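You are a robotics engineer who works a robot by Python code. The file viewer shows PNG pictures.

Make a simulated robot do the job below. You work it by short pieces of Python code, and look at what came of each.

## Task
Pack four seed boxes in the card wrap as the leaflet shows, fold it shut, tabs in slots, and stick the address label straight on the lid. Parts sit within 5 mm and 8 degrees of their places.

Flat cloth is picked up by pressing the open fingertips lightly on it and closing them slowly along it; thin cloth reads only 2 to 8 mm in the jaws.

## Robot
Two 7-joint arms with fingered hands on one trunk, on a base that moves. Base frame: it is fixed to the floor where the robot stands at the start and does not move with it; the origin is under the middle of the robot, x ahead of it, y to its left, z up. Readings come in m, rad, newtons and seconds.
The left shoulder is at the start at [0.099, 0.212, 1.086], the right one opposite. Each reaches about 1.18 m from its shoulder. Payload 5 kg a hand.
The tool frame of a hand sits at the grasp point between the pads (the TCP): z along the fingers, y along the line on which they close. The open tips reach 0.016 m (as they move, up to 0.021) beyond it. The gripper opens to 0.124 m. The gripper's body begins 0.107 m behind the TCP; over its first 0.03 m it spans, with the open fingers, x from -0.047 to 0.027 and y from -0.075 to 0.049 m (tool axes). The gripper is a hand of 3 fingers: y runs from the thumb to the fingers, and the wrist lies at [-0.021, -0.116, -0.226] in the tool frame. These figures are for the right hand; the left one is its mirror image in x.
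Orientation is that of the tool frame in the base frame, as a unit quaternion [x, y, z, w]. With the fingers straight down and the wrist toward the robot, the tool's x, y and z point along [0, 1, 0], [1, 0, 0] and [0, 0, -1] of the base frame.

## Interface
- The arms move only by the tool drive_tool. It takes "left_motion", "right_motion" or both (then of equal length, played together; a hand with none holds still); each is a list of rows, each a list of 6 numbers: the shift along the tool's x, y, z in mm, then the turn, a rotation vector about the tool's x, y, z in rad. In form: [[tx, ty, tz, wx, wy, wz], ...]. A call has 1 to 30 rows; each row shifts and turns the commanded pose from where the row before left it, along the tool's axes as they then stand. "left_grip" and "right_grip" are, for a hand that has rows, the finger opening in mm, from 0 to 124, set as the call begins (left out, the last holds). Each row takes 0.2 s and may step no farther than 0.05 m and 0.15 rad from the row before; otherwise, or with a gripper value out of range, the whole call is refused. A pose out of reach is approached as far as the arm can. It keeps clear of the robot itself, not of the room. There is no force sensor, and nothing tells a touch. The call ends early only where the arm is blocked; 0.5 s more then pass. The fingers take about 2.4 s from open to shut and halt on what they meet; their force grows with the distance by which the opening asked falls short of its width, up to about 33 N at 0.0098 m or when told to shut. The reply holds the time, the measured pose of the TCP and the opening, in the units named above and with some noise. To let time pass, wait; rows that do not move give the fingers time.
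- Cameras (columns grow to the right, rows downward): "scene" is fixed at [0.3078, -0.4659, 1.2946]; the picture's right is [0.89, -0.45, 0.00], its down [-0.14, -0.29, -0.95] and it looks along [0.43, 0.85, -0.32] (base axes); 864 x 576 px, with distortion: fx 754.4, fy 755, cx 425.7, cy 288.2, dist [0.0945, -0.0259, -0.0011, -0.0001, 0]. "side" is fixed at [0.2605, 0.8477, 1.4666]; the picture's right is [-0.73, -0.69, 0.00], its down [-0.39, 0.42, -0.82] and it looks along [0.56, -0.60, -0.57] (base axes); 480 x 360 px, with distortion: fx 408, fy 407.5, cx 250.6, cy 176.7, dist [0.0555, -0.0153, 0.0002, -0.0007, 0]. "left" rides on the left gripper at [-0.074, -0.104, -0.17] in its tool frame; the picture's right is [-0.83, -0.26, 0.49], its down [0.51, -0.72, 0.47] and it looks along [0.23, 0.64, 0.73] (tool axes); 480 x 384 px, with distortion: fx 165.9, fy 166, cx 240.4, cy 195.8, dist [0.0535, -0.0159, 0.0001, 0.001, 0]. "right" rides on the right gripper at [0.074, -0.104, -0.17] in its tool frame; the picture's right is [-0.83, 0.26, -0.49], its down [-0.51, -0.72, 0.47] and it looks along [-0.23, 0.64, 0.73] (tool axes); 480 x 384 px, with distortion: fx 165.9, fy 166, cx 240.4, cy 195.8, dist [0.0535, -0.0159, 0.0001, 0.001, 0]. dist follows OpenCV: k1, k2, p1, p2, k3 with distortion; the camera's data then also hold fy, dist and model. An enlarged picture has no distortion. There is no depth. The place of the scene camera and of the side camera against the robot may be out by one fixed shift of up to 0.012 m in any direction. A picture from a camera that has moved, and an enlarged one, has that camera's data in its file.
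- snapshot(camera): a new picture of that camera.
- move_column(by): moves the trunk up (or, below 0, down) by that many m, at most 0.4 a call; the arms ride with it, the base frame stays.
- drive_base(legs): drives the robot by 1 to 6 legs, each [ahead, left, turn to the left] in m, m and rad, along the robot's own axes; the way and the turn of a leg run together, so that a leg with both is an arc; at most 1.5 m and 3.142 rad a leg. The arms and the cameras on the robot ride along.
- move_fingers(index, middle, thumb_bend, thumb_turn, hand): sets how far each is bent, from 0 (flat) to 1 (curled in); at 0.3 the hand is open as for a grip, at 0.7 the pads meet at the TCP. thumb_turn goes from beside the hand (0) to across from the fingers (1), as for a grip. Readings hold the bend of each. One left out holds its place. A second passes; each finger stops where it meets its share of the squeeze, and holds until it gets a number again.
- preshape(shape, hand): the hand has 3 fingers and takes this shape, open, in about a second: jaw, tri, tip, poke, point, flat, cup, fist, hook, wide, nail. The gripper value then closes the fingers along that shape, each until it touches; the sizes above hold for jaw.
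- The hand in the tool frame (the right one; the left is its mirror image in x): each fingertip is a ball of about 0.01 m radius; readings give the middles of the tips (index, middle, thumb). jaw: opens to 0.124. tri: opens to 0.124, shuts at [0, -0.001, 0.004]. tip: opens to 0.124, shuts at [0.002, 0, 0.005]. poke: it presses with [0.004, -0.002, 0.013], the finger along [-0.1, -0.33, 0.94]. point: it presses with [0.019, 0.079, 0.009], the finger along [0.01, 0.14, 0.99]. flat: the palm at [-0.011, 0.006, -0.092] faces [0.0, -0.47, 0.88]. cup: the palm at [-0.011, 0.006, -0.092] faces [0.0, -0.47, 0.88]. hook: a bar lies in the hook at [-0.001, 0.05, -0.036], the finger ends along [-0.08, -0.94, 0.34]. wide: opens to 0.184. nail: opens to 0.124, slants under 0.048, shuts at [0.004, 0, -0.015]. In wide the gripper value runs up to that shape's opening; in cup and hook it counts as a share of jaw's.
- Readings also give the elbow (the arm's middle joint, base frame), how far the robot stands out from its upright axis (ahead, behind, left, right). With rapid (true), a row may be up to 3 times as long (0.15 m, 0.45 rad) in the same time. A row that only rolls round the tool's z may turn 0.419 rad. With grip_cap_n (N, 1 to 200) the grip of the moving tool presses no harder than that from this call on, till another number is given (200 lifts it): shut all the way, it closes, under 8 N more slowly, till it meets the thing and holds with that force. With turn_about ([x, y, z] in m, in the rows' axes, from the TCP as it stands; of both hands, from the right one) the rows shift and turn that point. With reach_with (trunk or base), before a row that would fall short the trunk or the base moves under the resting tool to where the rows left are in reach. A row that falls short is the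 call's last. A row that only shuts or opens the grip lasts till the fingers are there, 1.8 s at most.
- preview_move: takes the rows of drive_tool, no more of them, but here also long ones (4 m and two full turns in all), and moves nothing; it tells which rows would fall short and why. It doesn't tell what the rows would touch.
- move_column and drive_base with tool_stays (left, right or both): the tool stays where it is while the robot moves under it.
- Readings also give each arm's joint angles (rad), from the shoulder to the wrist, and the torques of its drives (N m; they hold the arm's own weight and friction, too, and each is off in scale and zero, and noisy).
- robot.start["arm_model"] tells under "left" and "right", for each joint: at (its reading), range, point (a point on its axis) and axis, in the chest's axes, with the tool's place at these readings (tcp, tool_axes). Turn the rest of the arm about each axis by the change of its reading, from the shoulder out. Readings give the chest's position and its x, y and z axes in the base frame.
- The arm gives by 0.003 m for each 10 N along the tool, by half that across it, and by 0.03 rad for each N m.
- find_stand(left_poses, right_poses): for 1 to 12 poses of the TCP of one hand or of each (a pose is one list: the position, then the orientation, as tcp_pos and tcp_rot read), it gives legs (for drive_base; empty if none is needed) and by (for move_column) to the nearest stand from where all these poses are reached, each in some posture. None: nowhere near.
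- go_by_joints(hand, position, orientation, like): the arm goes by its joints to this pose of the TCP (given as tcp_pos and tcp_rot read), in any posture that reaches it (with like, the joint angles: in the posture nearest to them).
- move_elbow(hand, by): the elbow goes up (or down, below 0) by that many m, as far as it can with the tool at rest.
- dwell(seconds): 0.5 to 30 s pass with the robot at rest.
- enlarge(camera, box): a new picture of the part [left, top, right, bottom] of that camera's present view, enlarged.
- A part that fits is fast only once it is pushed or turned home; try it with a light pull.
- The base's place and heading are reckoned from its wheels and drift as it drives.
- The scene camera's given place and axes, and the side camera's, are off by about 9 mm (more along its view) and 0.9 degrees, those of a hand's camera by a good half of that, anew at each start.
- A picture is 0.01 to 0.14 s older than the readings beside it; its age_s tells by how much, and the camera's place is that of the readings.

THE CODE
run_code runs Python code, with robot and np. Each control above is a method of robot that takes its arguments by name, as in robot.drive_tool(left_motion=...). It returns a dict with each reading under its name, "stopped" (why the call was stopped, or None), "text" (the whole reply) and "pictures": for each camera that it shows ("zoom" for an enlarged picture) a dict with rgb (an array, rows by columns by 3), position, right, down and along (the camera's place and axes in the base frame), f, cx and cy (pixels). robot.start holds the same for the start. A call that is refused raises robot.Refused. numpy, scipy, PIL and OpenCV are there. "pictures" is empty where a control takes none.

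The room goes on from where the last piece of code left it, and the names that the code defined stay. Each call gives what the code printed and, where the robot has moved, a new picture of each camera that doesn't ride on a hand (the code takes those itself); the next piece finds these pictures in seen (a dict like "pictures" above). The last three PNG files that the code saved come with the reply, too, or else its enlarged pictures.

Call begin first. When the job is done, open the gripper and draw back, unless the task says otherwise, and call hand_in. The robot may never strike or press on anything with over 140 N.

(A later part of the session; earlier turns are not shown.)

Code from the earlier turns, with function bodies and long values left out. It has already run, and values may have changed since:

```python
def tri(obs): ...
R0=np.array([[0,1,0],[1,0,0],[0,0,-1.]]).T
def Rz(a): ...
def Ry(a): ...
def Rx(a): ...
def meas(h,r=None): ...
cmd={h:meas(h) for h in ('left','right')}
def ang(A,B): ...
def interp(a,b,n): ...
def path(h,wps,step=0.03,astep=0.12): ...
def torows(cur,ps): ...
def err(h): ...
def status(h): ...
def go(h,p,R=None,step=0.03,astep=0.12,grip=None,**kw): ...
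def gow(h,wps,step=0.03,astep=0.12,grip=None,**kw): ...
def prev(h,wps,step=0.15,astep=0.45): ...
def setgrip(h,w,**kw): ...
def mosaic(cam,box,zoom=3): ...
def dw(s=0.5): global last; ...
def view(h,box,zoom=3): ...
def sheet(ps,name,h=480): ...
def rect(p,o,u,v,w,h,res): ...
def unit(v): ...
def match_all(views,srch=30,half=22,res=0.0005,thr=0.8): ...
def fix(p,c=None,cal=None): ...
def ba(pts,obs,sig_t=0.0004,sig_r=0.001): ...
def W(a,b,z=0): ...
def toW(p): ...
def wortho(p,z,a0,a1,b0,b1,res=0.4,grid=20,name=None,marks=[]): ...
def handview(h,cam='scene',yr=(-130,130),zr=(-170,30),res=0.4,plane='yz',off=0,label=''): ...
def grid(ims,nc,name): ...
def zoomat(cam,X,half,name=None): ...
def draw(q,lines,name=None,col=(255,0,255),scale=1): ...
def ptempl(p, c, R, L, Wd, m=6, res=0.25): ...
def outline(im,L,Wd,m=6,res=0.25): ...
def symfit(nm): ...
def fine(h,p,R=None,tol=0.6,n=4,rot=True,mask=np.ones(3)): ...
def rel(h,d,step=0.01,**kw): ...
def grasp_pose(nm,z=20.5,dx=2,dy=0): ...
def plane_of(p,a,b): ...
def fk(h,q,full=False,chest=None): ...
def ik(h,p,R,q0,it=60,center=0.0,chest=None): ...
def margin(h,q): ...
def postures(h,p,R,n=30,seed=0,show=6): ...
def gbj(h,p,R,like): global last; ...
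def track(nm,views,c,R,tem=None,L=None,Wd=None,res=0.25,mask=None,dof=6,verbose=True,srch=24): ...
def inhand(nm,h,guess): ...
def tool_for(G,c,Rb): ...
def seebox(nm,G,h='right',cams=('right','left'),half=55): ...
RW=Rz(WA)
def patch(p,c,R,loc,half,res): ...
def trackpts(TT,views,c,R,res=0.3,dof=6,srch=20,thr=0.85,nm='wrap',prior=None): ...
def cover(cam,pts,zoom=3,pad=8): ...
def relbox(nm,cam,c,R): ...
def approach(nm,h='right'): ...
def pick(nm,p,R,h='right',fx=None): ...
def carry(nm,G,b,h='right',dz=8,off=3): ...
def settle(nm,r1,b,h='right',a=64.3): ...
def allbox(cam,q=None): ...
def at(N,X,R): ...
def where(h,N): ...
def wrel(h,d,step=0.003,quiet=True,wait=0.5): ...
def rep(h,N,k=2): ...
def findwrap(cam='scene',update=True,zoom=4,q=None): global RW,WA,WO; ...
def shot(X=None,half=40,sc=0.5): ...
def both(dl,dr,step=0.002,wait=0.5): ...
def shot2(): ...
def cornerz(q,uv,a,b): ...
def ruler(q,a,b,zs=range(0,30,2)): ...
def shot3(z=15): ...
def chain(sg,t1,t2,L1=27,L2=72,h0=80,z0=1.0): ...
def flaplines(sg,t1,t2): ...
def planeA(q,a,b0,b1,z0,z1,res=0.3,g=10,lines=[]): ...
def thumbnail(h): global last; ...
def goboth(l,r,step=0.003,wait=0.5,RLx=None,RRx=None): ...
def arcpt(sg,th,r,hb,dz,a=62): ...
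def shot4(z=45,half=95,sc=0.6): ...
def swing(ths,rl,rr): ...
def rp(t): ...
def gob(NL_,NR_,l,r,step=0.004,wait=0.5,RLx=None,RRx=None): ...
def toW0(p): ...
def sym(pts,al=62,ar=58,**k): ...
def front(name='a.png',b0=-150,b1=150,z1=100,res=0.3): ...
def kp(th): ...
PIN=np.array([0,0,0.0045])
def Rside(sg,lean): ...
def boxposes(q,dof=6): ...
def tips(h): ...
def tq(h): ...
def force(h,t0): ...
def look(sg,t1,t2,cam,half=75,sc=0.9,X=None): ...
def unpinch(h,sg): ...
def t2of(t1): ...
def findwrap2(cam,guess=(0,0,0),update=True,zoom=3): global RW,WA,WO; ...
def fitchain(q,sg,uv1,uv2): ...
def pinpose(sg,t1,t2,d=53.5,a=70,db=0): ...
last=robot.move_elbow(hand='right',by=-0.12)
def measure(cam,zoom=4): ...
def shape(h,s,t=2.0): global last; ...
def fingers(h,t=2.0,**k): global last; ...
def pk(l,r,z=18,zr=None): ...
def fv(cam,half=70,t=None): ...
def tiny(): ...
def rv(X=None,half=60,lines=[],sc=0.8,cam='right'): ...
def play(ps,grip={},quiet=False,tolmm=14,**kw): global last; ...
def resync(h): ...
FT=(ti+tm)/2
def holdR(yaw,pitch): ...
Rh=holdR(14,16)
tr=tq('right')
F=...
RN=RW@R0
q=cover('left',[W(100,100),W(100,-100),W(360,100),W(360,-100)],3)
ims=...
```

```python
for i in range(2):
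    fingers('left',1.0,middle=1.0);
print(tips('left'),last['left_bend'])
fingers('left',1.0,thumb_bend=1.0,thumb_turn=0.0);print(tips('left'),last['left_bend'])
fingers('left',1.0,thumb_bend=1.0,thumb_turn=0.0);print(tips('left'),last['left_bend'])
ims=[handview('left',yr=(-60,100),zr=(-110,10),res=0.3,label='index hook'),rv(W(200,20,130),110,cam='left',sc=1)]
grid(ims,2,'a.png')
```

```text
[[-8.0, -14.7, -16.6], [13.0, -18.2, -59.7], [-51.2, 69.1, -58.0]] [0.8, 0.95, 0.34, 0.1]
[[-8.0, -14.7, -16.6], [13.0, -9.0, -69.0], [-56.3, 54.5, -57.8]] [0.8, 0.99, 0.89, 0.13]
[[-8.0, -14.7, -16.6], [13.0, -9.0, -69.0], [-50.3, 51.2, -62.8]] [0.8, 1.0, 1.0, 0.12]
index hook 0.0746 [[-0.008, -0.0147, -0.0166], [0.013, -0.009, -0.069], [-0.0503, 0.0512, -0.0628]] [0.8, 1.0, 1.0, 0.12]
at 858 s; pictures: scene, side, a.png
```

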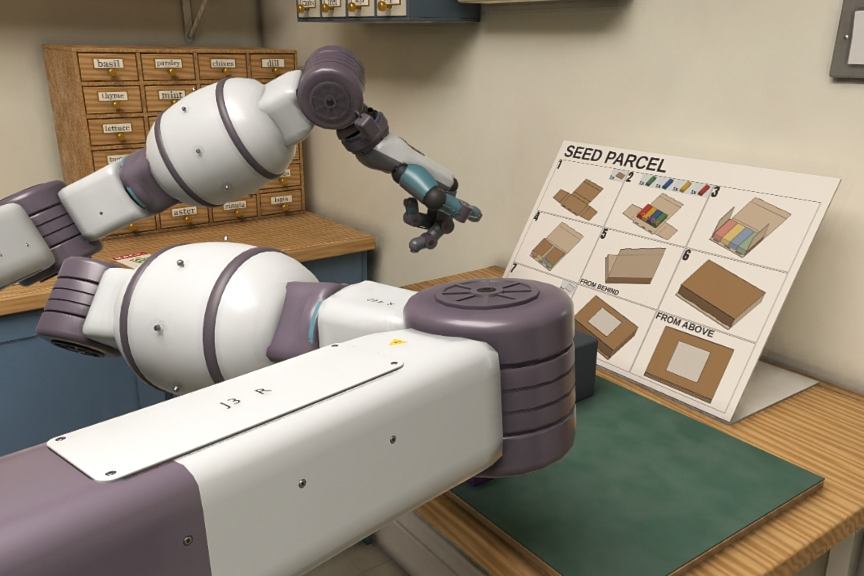

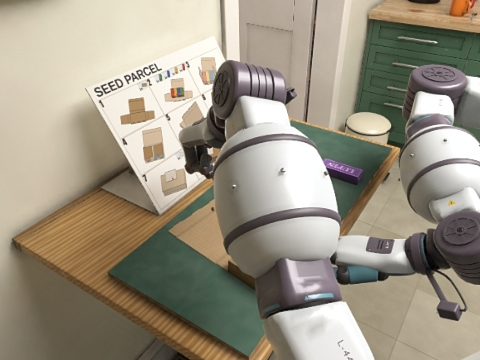

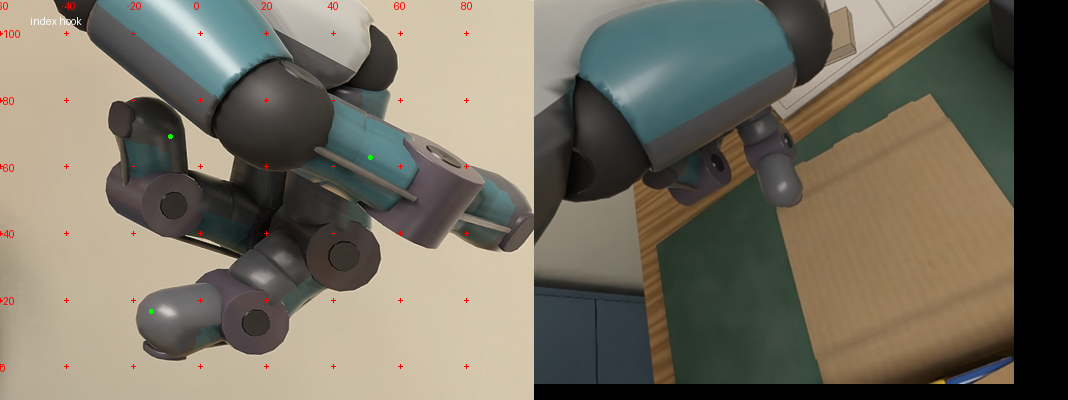

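```python
NI=np.array([-0.008,-0.0225,-0.0055]);RN=RW@Ry(-3)@R0
gow('left',[at(NI,W(270,1,80),RN),at(NI,W(293,1,25),RN),at(NI,W(293,1,5),RN)],step=0.01,quiet=True);dw();tl=tq('left');print(where('left',NI))
for i in range(7):
    wrel('left',[0,0,-1.3]);F=force('left',tl);print(toW(cmd['left'][0]+RN@NI).round(1),where('left',NI),F,tips('left')[0])
    if F[2]>1.5: break
ims=[rv(W(280,0,5),32,cam='left',sc=1.1),rv(W(280,0,10),30,cam='side',sc=1.1)];grid(ims,2,'a.png')
```

```text
[291.    0.9   5.6]
[293.    1.    3.7] [292.6  -0.    2.3] [ 0.7 -0.2  0.1] [-8.0, -14.7, -16.6]
[293.    1.    2.4] [291.7   1.3   1.3] [ 0.1  0.2 -0.4] [-8.0, -14.7, -16.6]
[293.    1.    1.1] [291.2   0.6  -0.4] [0.  0.1 0.9] [-8.0, -14.7, -16.6]
[293.    1.   -0.2] [291.    1.8  -1.4] [ 1.1 -0.6  0.4] [-8.0, -14.7, -16.6]
[293.    1.   -1.5] [292.3   1.5  -1. ] [-0.1  0.6  2.3] [-8.0, -14.7, -16.6]
at 868 s; pictures: scene, side, a.png
```

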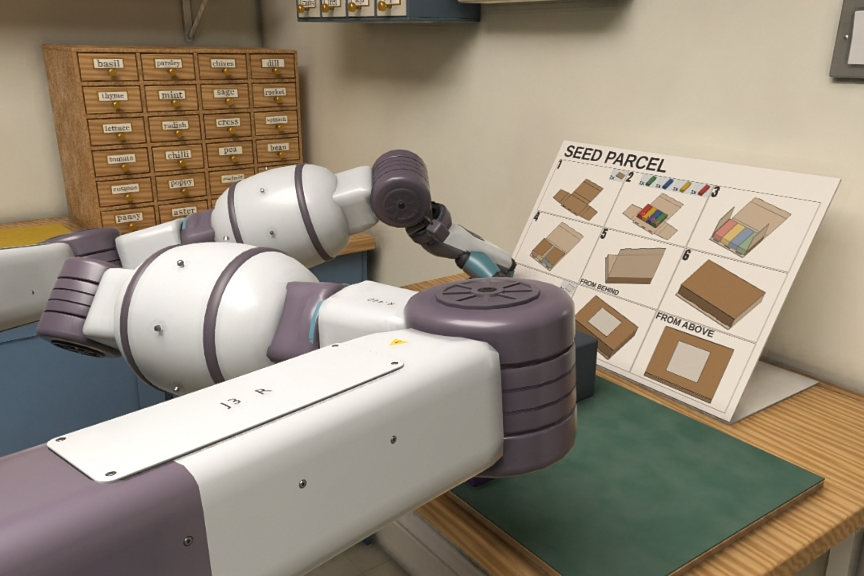

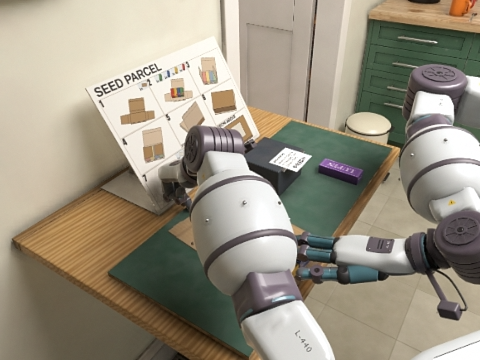

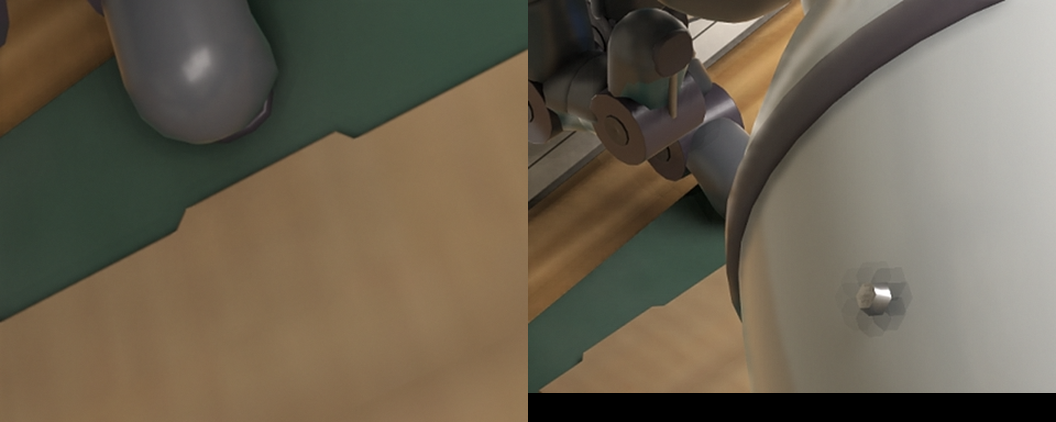

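```python
wrel('left',[-5,0,0.3],step=0.002);ims=[]
for i in range(5):
    wrel('left',[-1.5,0,0]);F=force('left',tl);print(toW(cmd['left'][0]+RN@NI).round(1),where('left',NI),F,tips('left')[0])
    if F[0]>3.2: break
ims.append(rv(W(275,0,5),32,cam='left'))
c0=toW(cmd['left'][0]+RN@NI)
def carc(th,r0=None):
    t=np.radians(th);pre=287.3-c0[0] if r0 is None else r0
    return at(NI,W(258+(29.3-pre)*np.cos(t),1,c0[2]+0.5+(29.3-pre)*np.sin(t)),RN)
for th in (10,22):
    gow('left',[carc(th)],step=0.0015,quiet=True);dw();print(where('left',NI),force('left',tl),tips('left')[0]);ims.append(rv(W(275,0,5),32,cam='left'))
ims.append(rv(W(275,55,10),20,cam='side'))
grid(ims,4,'a.png')
```

```text
[286.5   1.   -1.2] [285.2   1.3  -0.9] [1.9 0.3 2.8] [-8.4, -13.9, -16.4]
[285.    1.   -1.2] [285.3   2.   -0.1] [ 5.3 -0.4  3.1] [-8.8, -12.8, -16.1]
[283.2   1.4   4.7] [ 0.7 -0.3  1.6] [-8.8, -12.8, -16.1]
[283.    2.1   8.7] [1.2 0.7 1.3] [-7.5, -13.4, -15.2]
at 876 s; pictures: scene, side, a.png
```

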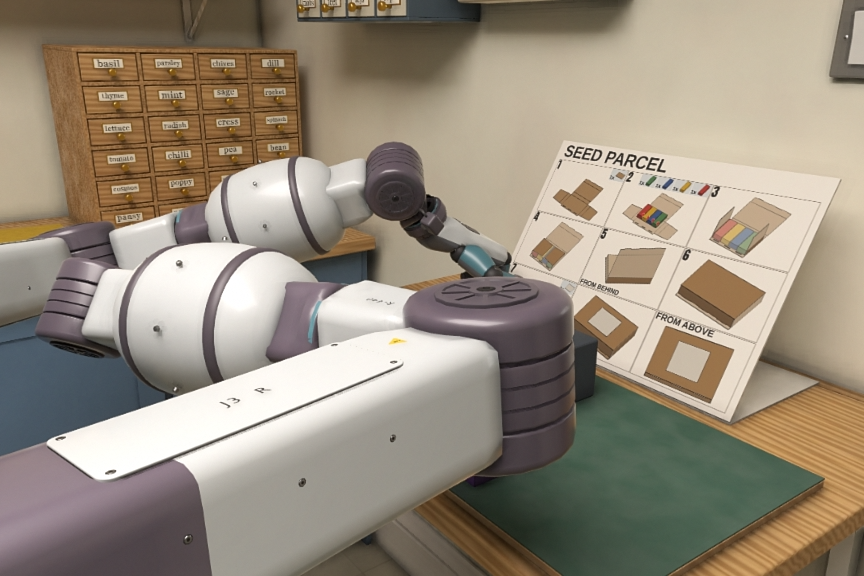

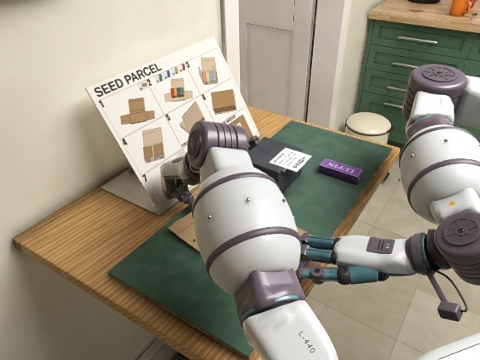

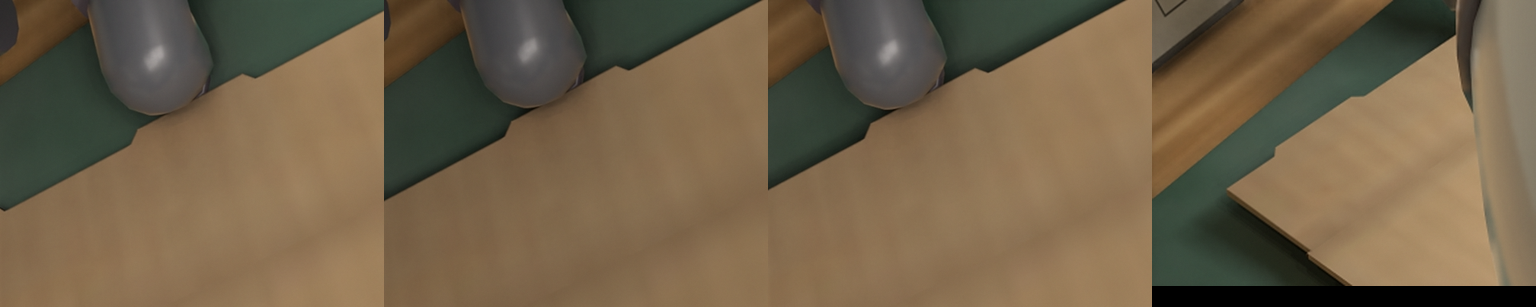

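```python
ims=[]
def two(): ims.append(rv(W(270,0,10),36,cam='left',sc=0.7));ims.append(rv(W(265,60,10),20,cam='side',sc=0.75))
for d in([-2,0,0],[-2,0,0.5],[-3,0,3]):
    wrel('left',d,step=0.001);print(where('left',NI),force('left',tl),tips('left')[0]);two()
grid(ims,4,'a.png')
```

```text
[279.9   1.2   8.6] [3.  0.2 1.5] [-6.8, -11.4, -14.6]
[279.5   0.8   9.8] [ 5.2 -0.3  1.7] [-7.7, -8.8, -13.0]
[275.8   1.2  10. ] [ 4.7 -0.8  2. ] [-7.9, -7.9, -11.6]
at 881 s; pictures: scene, side, a.png
```

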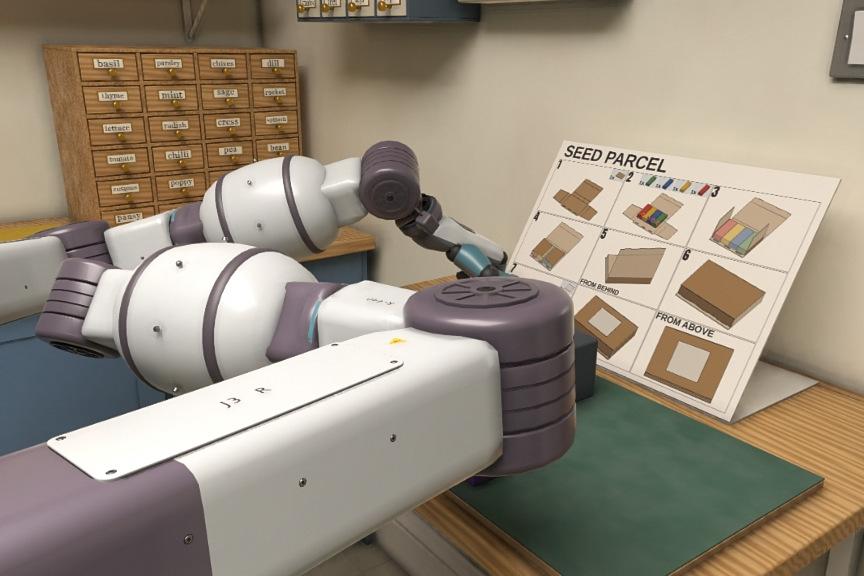

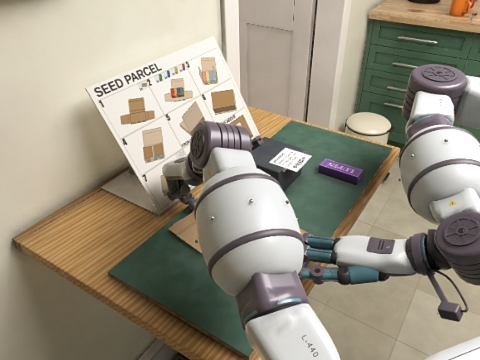

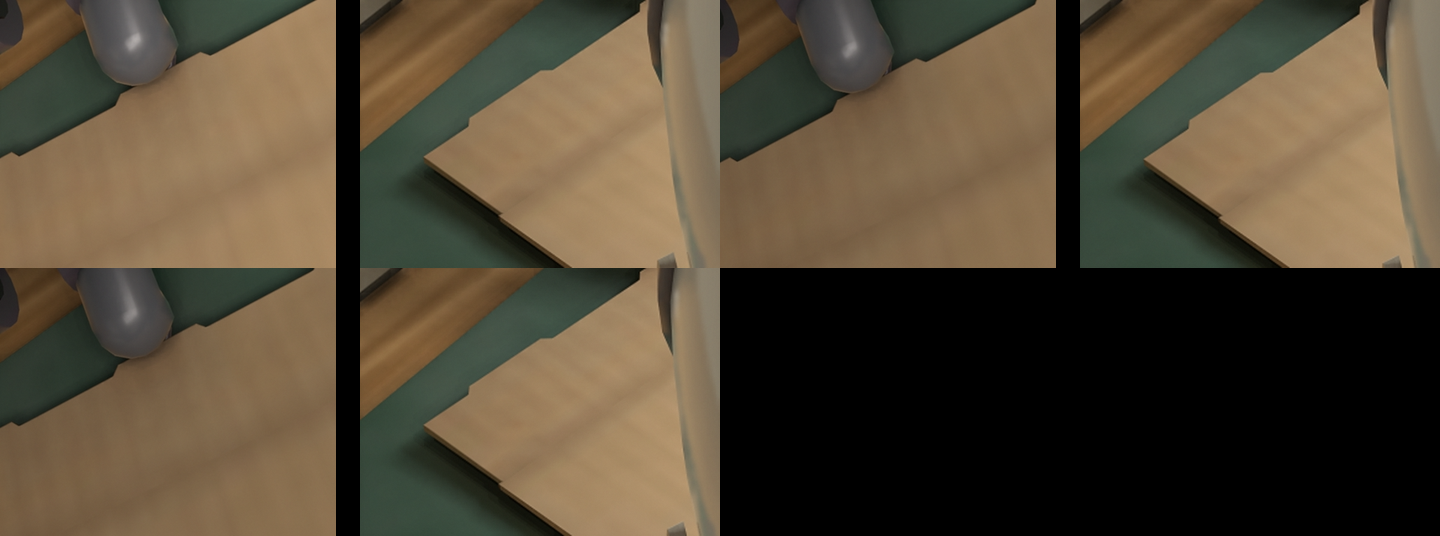

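```python
ims=[]
def lidpts(tA,tB,tC,b=81):
    A=np.array([119,1.]);e=lambda t:np.array([np.cos(np.radians(t)),np.sin(np.radians(t))])
    B=A+28*e(tA);C=B+111*e(tA+tB);D=C+27*e(tA+tB+tC);return A,B,C,D
def lidlines(tA,tB,tC):
    ps=lidpts(tA,tB,tC);return [[W(p[0],s*81,p[1]) for p in ps] for s in(1,-1)]+[[W(p[0],81,p[1]),W(p[0],-81,p[1])] for p in ps[1:]]
def barc(th,pre):
    t=np.radians(th);return at(NI,W(147+(140.3-pre)*np.cos(t),1,0.5+(140.3-pre)*np.sin(t)),RN)
def two(th):
    X=W(147+125*np.cos(np.radians(th)),0,125*np.sin(np.radians(th)));ims.append(rv(X,45,cam='left',sc=0.7));ims.append(rv(W(147+70*np.cos(np.radians(th)),70,70*np.sin(np.radians(th))),50,lidlines(0,th,0),cam='side',sc=0.75))
for ths,pre in(((7,10,13),9.5),((17,21,25),8.5)):
    gow('left',[barc(t,pre) for t in ths],step=0.003,quiet=True);dw();print(where('left',NI),force('left',tl),tips('left')[0]);two(ths[-1])
grid(ims,4,'a.png')
```

```text
[273.9   2.2  30. ] [ 3.4 -0.1  2.5] [-7.8, -7.4, -12.1]
[266.5   1.2  55.2] [1.6 0.2 3.8] [-8.5, -5.9, -11.1]
at 888 s; pictures: scene, side, a.png
```

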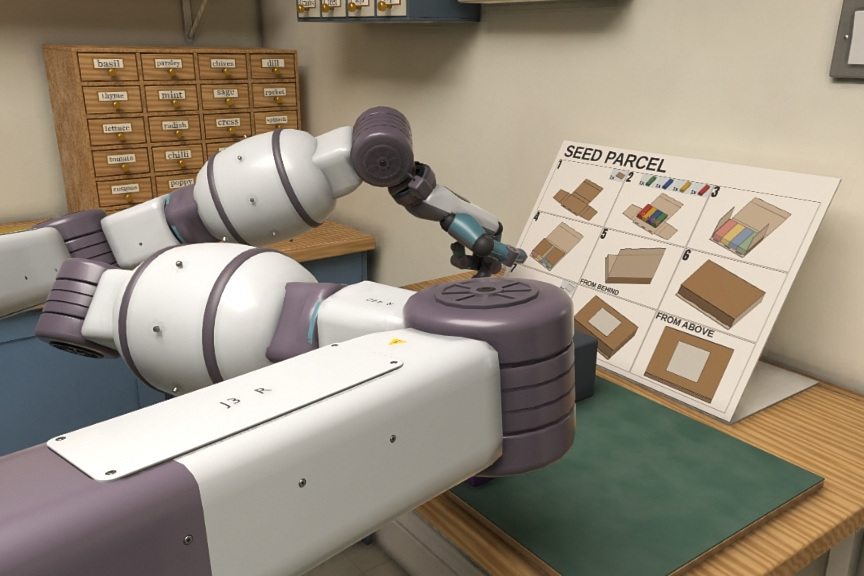

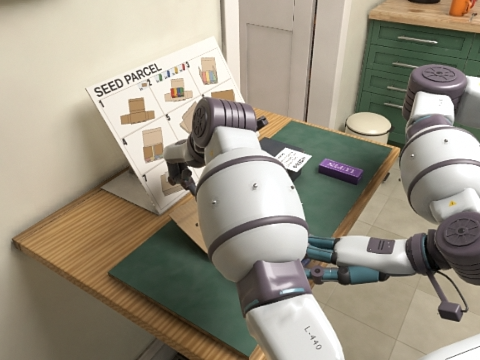

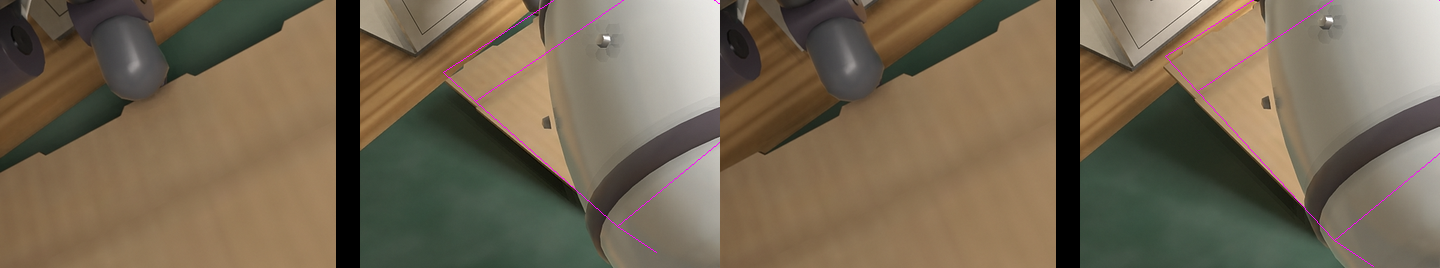

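```python
ims=[]
for ths,pres in(((30,35,40),(8,7.3,6.5)),((45,50,55),(5.8,5.2,4.8)),((60,65),(4.6,4.6))):
    gow('left',[barc(t,p_) for t,p_ in zip(ths,pres)],step=0.003,quiet=True);dw();print(where('left',NI),force('left',tl),tips('left')[0]);two(ths[-1])
grid(ims,4,'a.png')
```

```text
[249.4   3.   86.5] [0.5 0.3 6.4] [-8.6, -3.6, -9.4]
[224.5   1.4 113.4] [-4.8  1.6  8.8] [-7.8, -1.8, -8.2]
[203.5   1.8 125.7] [-5.4  1.2 12.8] [-7.8, -1.8, -8.2]
at 897 s; pictures: scene, side, a.png
```

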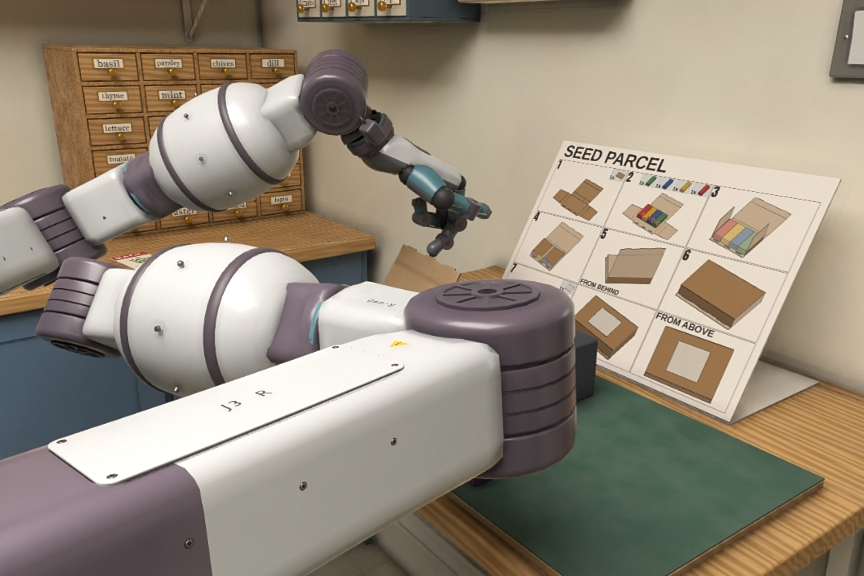

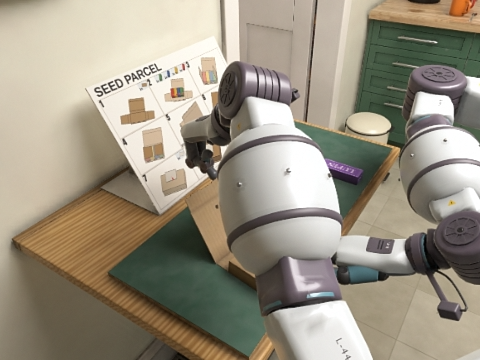

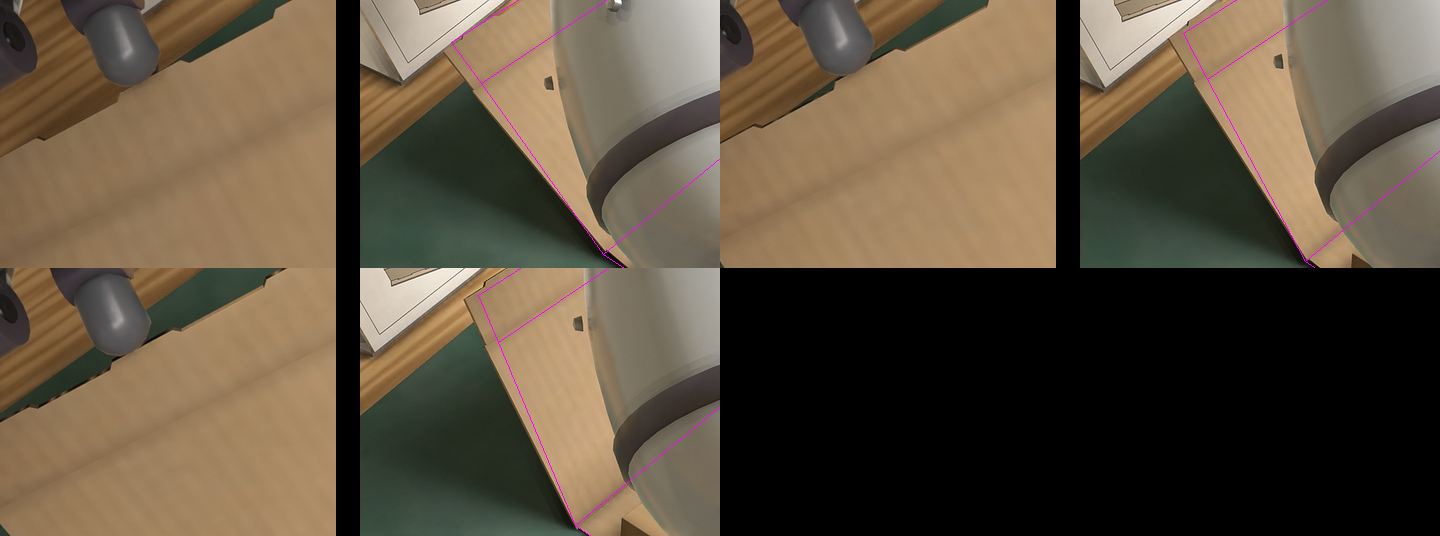

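```python
ims=[]
for ths,pres in(((70,75,80),(4.2,3.6,3.0)),((85,89,92),(2.3,1.7,1.2))):
    gow('left',[barc(t,p_) for t,p_ in zip(ths,pres)],step=0.003,quiet=True);dw();print(where('left',NI),force('left',tl),tips('left')[0]);two(ths[-1]-6)
grid(ims,4,'a.png')
```

```text
[169.5   1.5 141.2] [-9.  -0.6 17.4] [-9.1, -3.0, -9.9]
[140.6   1.4 142.5] [-11.8  -1.8  16.4] [-8.4, -5.2, -12.9]
at 904 s; pictures: scene, side, a.png
```

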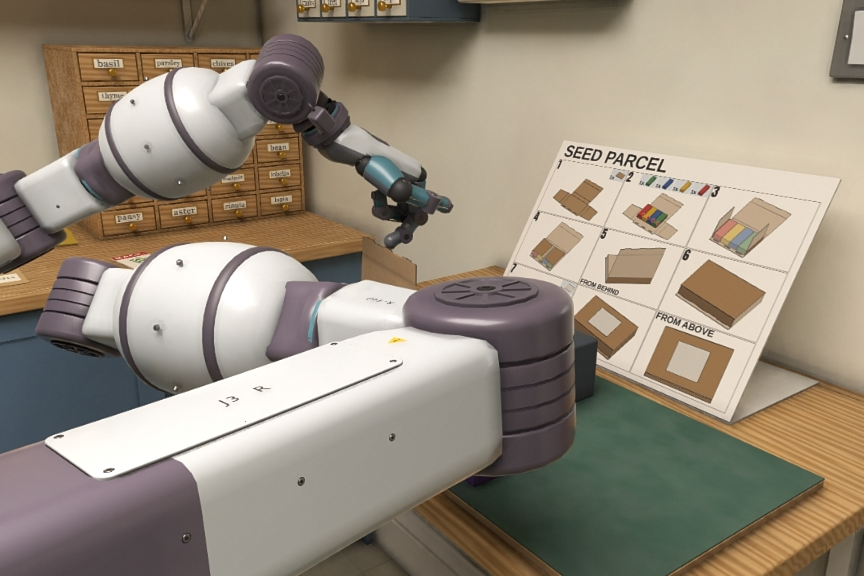

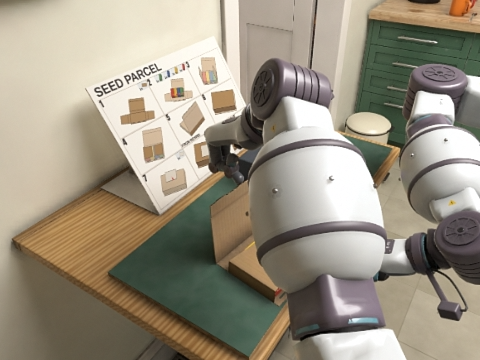

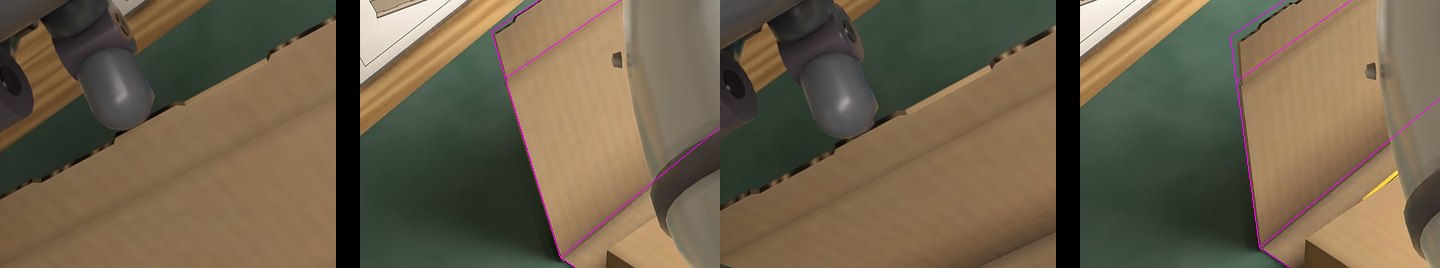

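```python
gow('left',[barc(t,p_) for t,p_ in ((84,1.5),(76,0),(70,-5),(68,-30))],step=0.004,quiet=True)
gow('left',[(W(200,10,200),RW@R0)],step=0.015,quiet=True)
shape('left','flat',2);shape('left','jaw',3);setgrip('left',70,quiet=True);dw();print(tips('left'))
q=zoomat('side',W(190,70,60),55);draw(q,lidlines(0,58,0),'a.png',scale=1.3)
q=zoomat('left',W(190,0,80),110);draw(q,lidlines(0,58,0),'b.png',scale=1.3);
```

```text
[[-9.6, 45.3, 5.0], [15.7, 45.2, 5.4], [-0.5, -45.3, 4.0]]
at 921 s; pictures: scene, side, a.png, b.png
```

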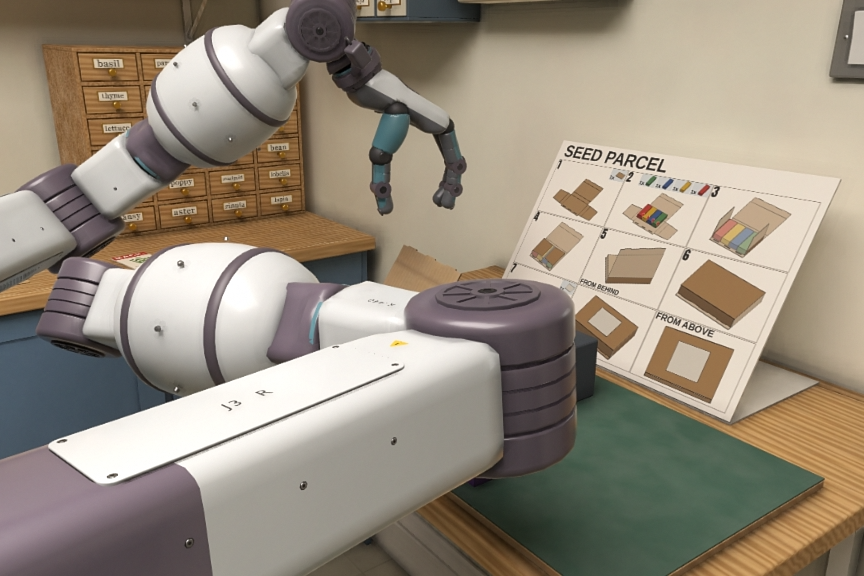

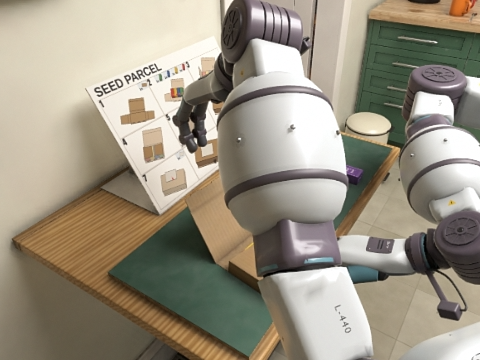

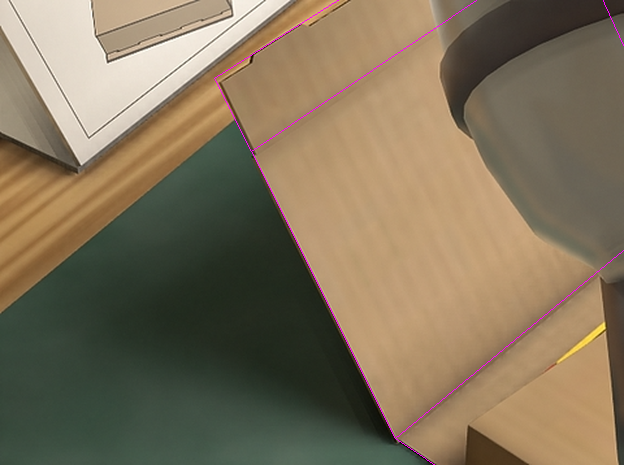

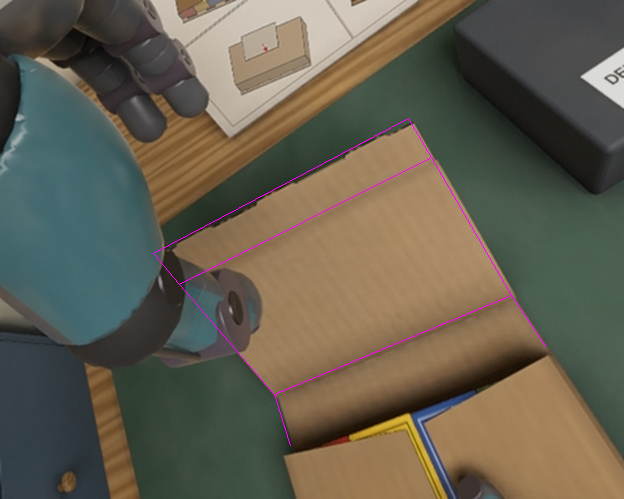

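```python
def tBof(tA): return 68-18*tA/94
def lpin(tA,tB,d=122,b=1):
    A,B,C,D=lidpts(tA,tB,0);p=B+(C-B)/111*d;R=RW@Ry(-min(22,max(0,tA+tB-110)))@R0
    return at(PIN+[0,-0.002,0],W(p[0],b,p[1]),R)
prev('left',[lpin(t,tBof(t)) for t in(0,30,60,80,94)])
wrel('right',[0,0,-4]);print('hold',where('right',FT),force('right',tr))
p_=lpin(0,68);gow('left',[(p_[0]+[0.003,0,0.05],p_[1]),(p_[0]+[0.003,0,0],p_[1])],step=0.008,quiet=True);dw()
gow('left',[p_],quiet=True);setgrip('left',0,grip_cap_n=10,quiet=True);dw();print(tips('left'))
ims=[]
def lv(tA,tB,tC=0):
    ims.append(rv(W(130,-40,35),55,lidlines(tA,tB,tC),cam='left',sc=0.9));ims.append(rv(W(135,81,35),30,lidlines(tA,tB,tC),cam='side',sc=0.9))
for ts in((8,16,23,30),(38,46,53,60)):
    gow('left',[lpin(t,tBof(t)) for t in ts],step=0.004,astep=0.04,quiet=True);dw();t=ts[-1];print(where('left',PIN),tips('left'),'hold',where('right',FT));lv(t,tBof(t))
grid(ims,2,'a.png')
```

```text
left hand would fall short: row 5 (row 5: joint 4 at its end (1 is at the shoulder); short by 0.01 m and 0.0 rad; the last pose is in reach with the trunk moved by -0.05 m; with reach_with the robot looks for a place from which the rows are in reach)
left fingertips at the last pose, as now bent (base frame): [[0.6, 0.403, 1.009], [0.599, 0.428, 1.009], [0.515, 0.408, 0.976]]
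hold [60.3  0.4 33.5] [ 2.6  2.4 16.3]
[[-7.4, 5.5, 4.5], [15.9, 5.6, 5.6], [0.5, -13.1, 4.9]]
[139.6   2.9 136.6] [[-8.1, 5.3, 4.0], [16.4, 5.8, 5.1], [0.5, -13.1, 4.9]] hold [60.7 -2.2 35. ]
[ 79.9   1.8 134.8] [[-8.2, 4.4, 5.1], [14.7, 5.1, 5.5], [-0.9, -13.5, 3.7]] hold [60.6 -2.1 34.6]
at 938 s; pictures: scene, side, a.png
```

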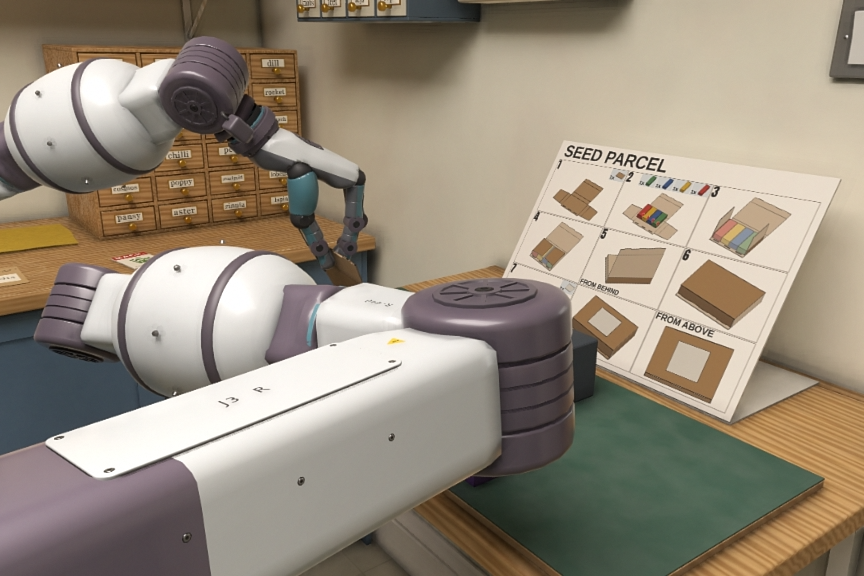

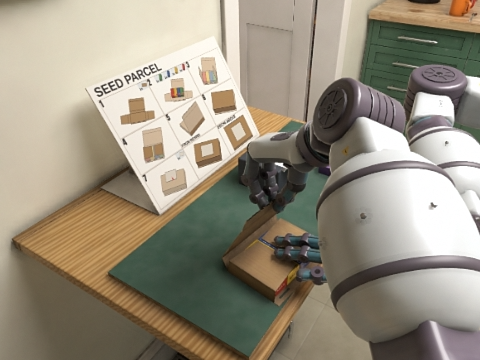

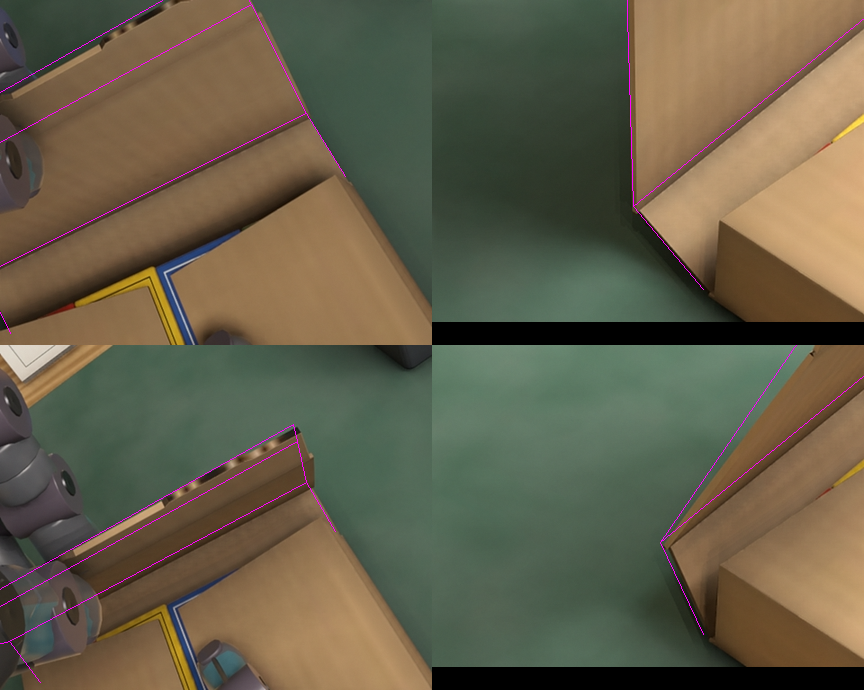

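```python
PM=14
def lpin(tA,tB,d=122,b=1):
    A,B,C,D=lidpts(tA,tB,0);p=B+(C-B)/111*d;R=RW@Ry(-min(PM,max(0,tA+tB-110)))@R0
    return at(PIN+[0,-0.002,0],W(p[0],b,p[1]),R)
for PM in (18,14,10):
    print(PM,ik('left',*lpin(94,48),last['left_joint angles']));prev('left',[lpin(t,tB) for t,tB in((70,54),(80,51),(88,49),(94,48))])
print(last['left_joint angles'],last['left_elbow'])
```

```text
18 (array([ 1.7063,  1.8441, -0.8525,  2.4833,  1.0971, -0.9505,  0.9731]), np.float64(0.0029998085798424476))
every row is in reach
left fingertips at the last pose, as now bent (base frame): [[0.565, 0.402, 0.997], [0.564, 0.426, 0.997], [0.547, 0.41, 0.992]]
14 (array([ 1.6788,  1.8106, -0.7935,  2.4593,  1.1783, -1.0244,  0.9283]), np.float64(3.1187523951518335e-06))
every row is in reach
left fingertips at the last pose, as now bent (base frame): [[0.566, 0.402, 0.997], [0.564, 0.426, 0.997], [0.547, 0.41, 0.993]]
10 (array([ 1.6963,  1.7594, -0.7722,  2.4243,  1.256 , -1.1184,  0.8754]), np.float64(7.588601113013049e-07))
every row is in reach
left fingertips at the last pose, as now bent (base frame): [[0.566, 0.402, 0.996], [0.565, 0.426, 0.996], [0.546, 0.41, 0.994]]
[1.77, 1.529, -0.719, 2.246, 1.3, -1.351, 0.77] [0.1487, 0.6886, 1.09]
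at 938 s; pictures: scene, side
```

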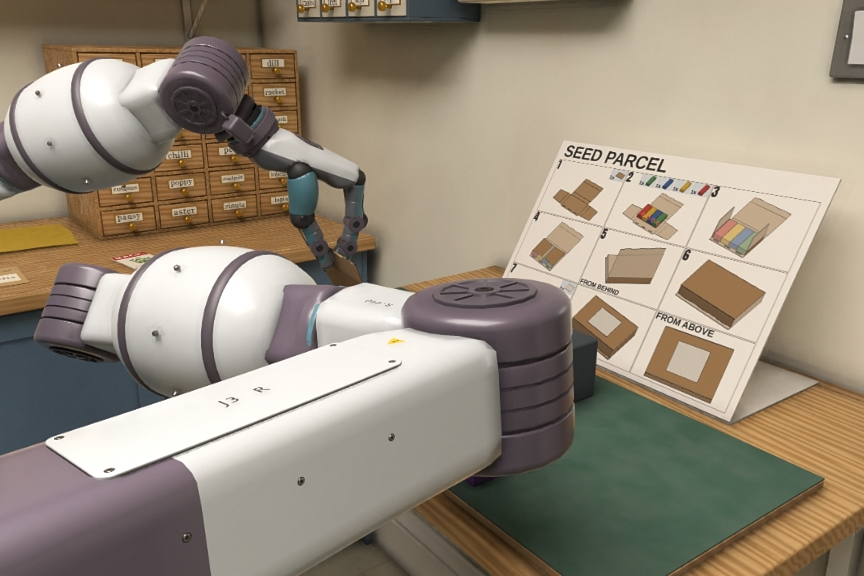

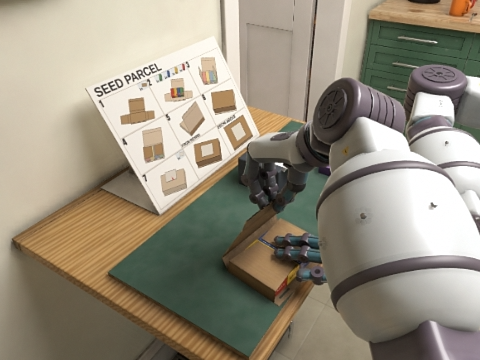

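```python
PM=16;ims=[]
for seq in(((66,55),(72,53.5),(78,52)),((84,50.5),(90,49))):
    gow('left',[lpin(*s) for s in seq],step=0.004,astep=0.04,quiet=True);dw();print(where('left',PIN),tips('left'),'hold',where('right',FT));lv(*seq[-1])
grid(ims,2,'a.png')
```

```text
[ 48.8   2.5 123. ] [[-8.3, 4.0, 4.6], [14.7, 5.1, 5.5], [-0.9, -13.5, 3.7]] hold [60.7 -2.  34.9]
[ 29.4   2.5 110.7] [[-8.0, 4.4, 5.0], [15.2, 5.0, 6.0], [-1.8, -14.2, 4.5]] hold [60.5 -2.  34.9]
at 943 s; pictures: scene, side, a.png
```

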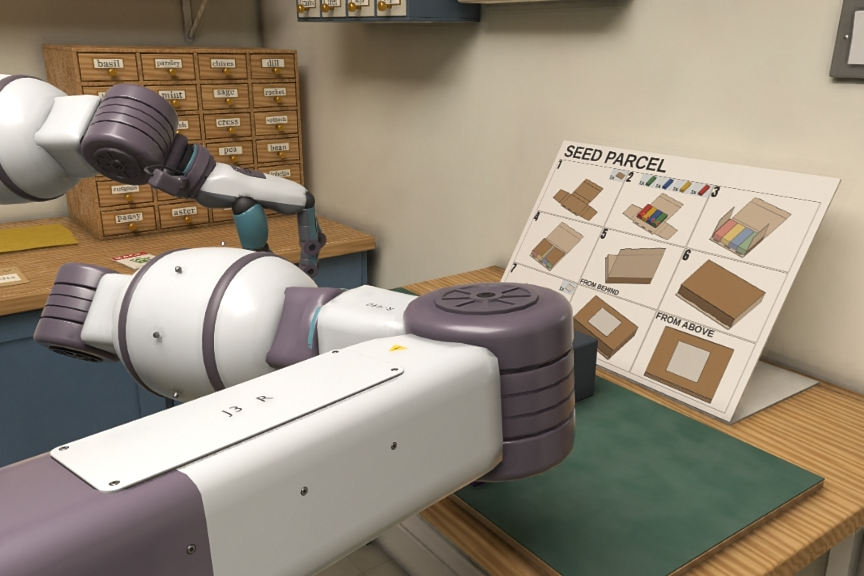

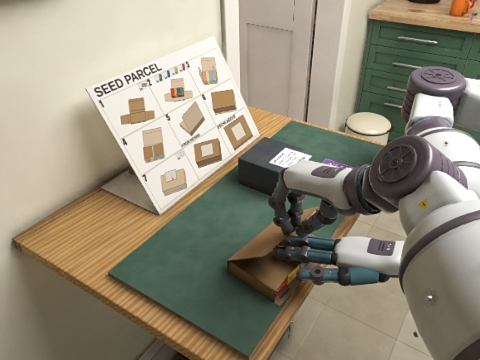

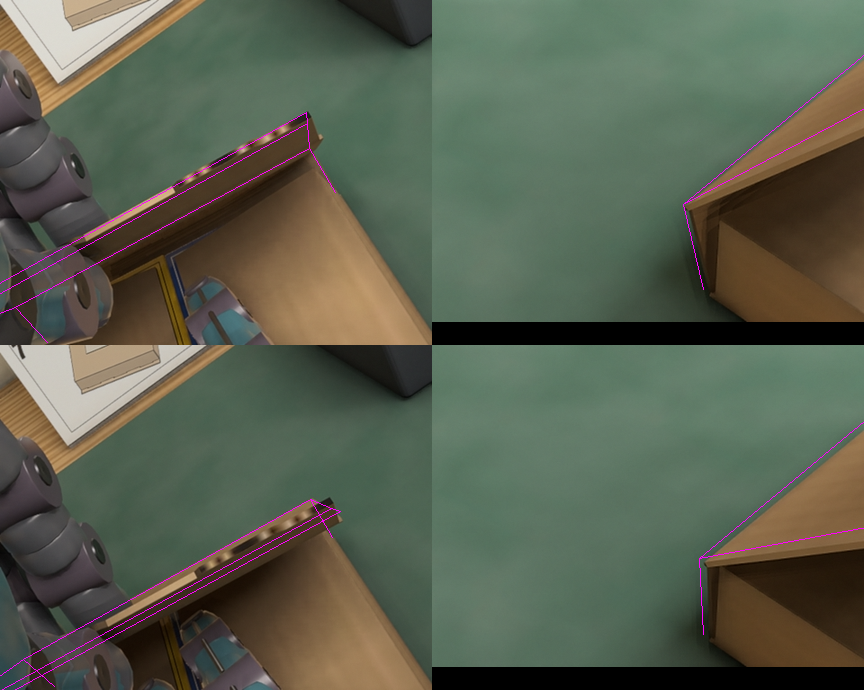

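```python
ims=[]
gow('left',[lpin(*s) for s in ((93,48.5),(96,48))],step=0.003,astep=0.04,quiet=True);dw(1);print(where('left',PIN),lidpts(96,48,0),err('left'),'hold',where('right',FT));lv(96,48)
gow('left',[lpin(*s) for s in ((88,50),(78,53),(70,55),(64,56))],step=0.004,astep=0.04,quiet=True)
setgrip('left',36,quiet=True);dw()
wrel('left',[-20,0,38],step=0.008,wait=0);wrel('left',[0,0,25],step=0.01)
ims.append(rv(W(135,81,35),30,lidlines(62,56,0),cam='side',sc=0.9));ims.append(rv(W(100,81,80),70,lidlines(62,56,0),cam='side',sc=0.9))
grid(ims,2,'a.png')
```

```text
[ 20.4   1.4 101.1] (array([119.,   1.]), array([116.0732,  28.8466]), array([26.2723, 94.0908]), array([  4.4289, 109.961 ])) (array([ 1.0315,  0.4857, -0.0334]), array([-0.1196, -0.0225, -0.2376])) hold [60.6 -2.1 34.6]
at 955 s; pictures: scene, side, a.png
```

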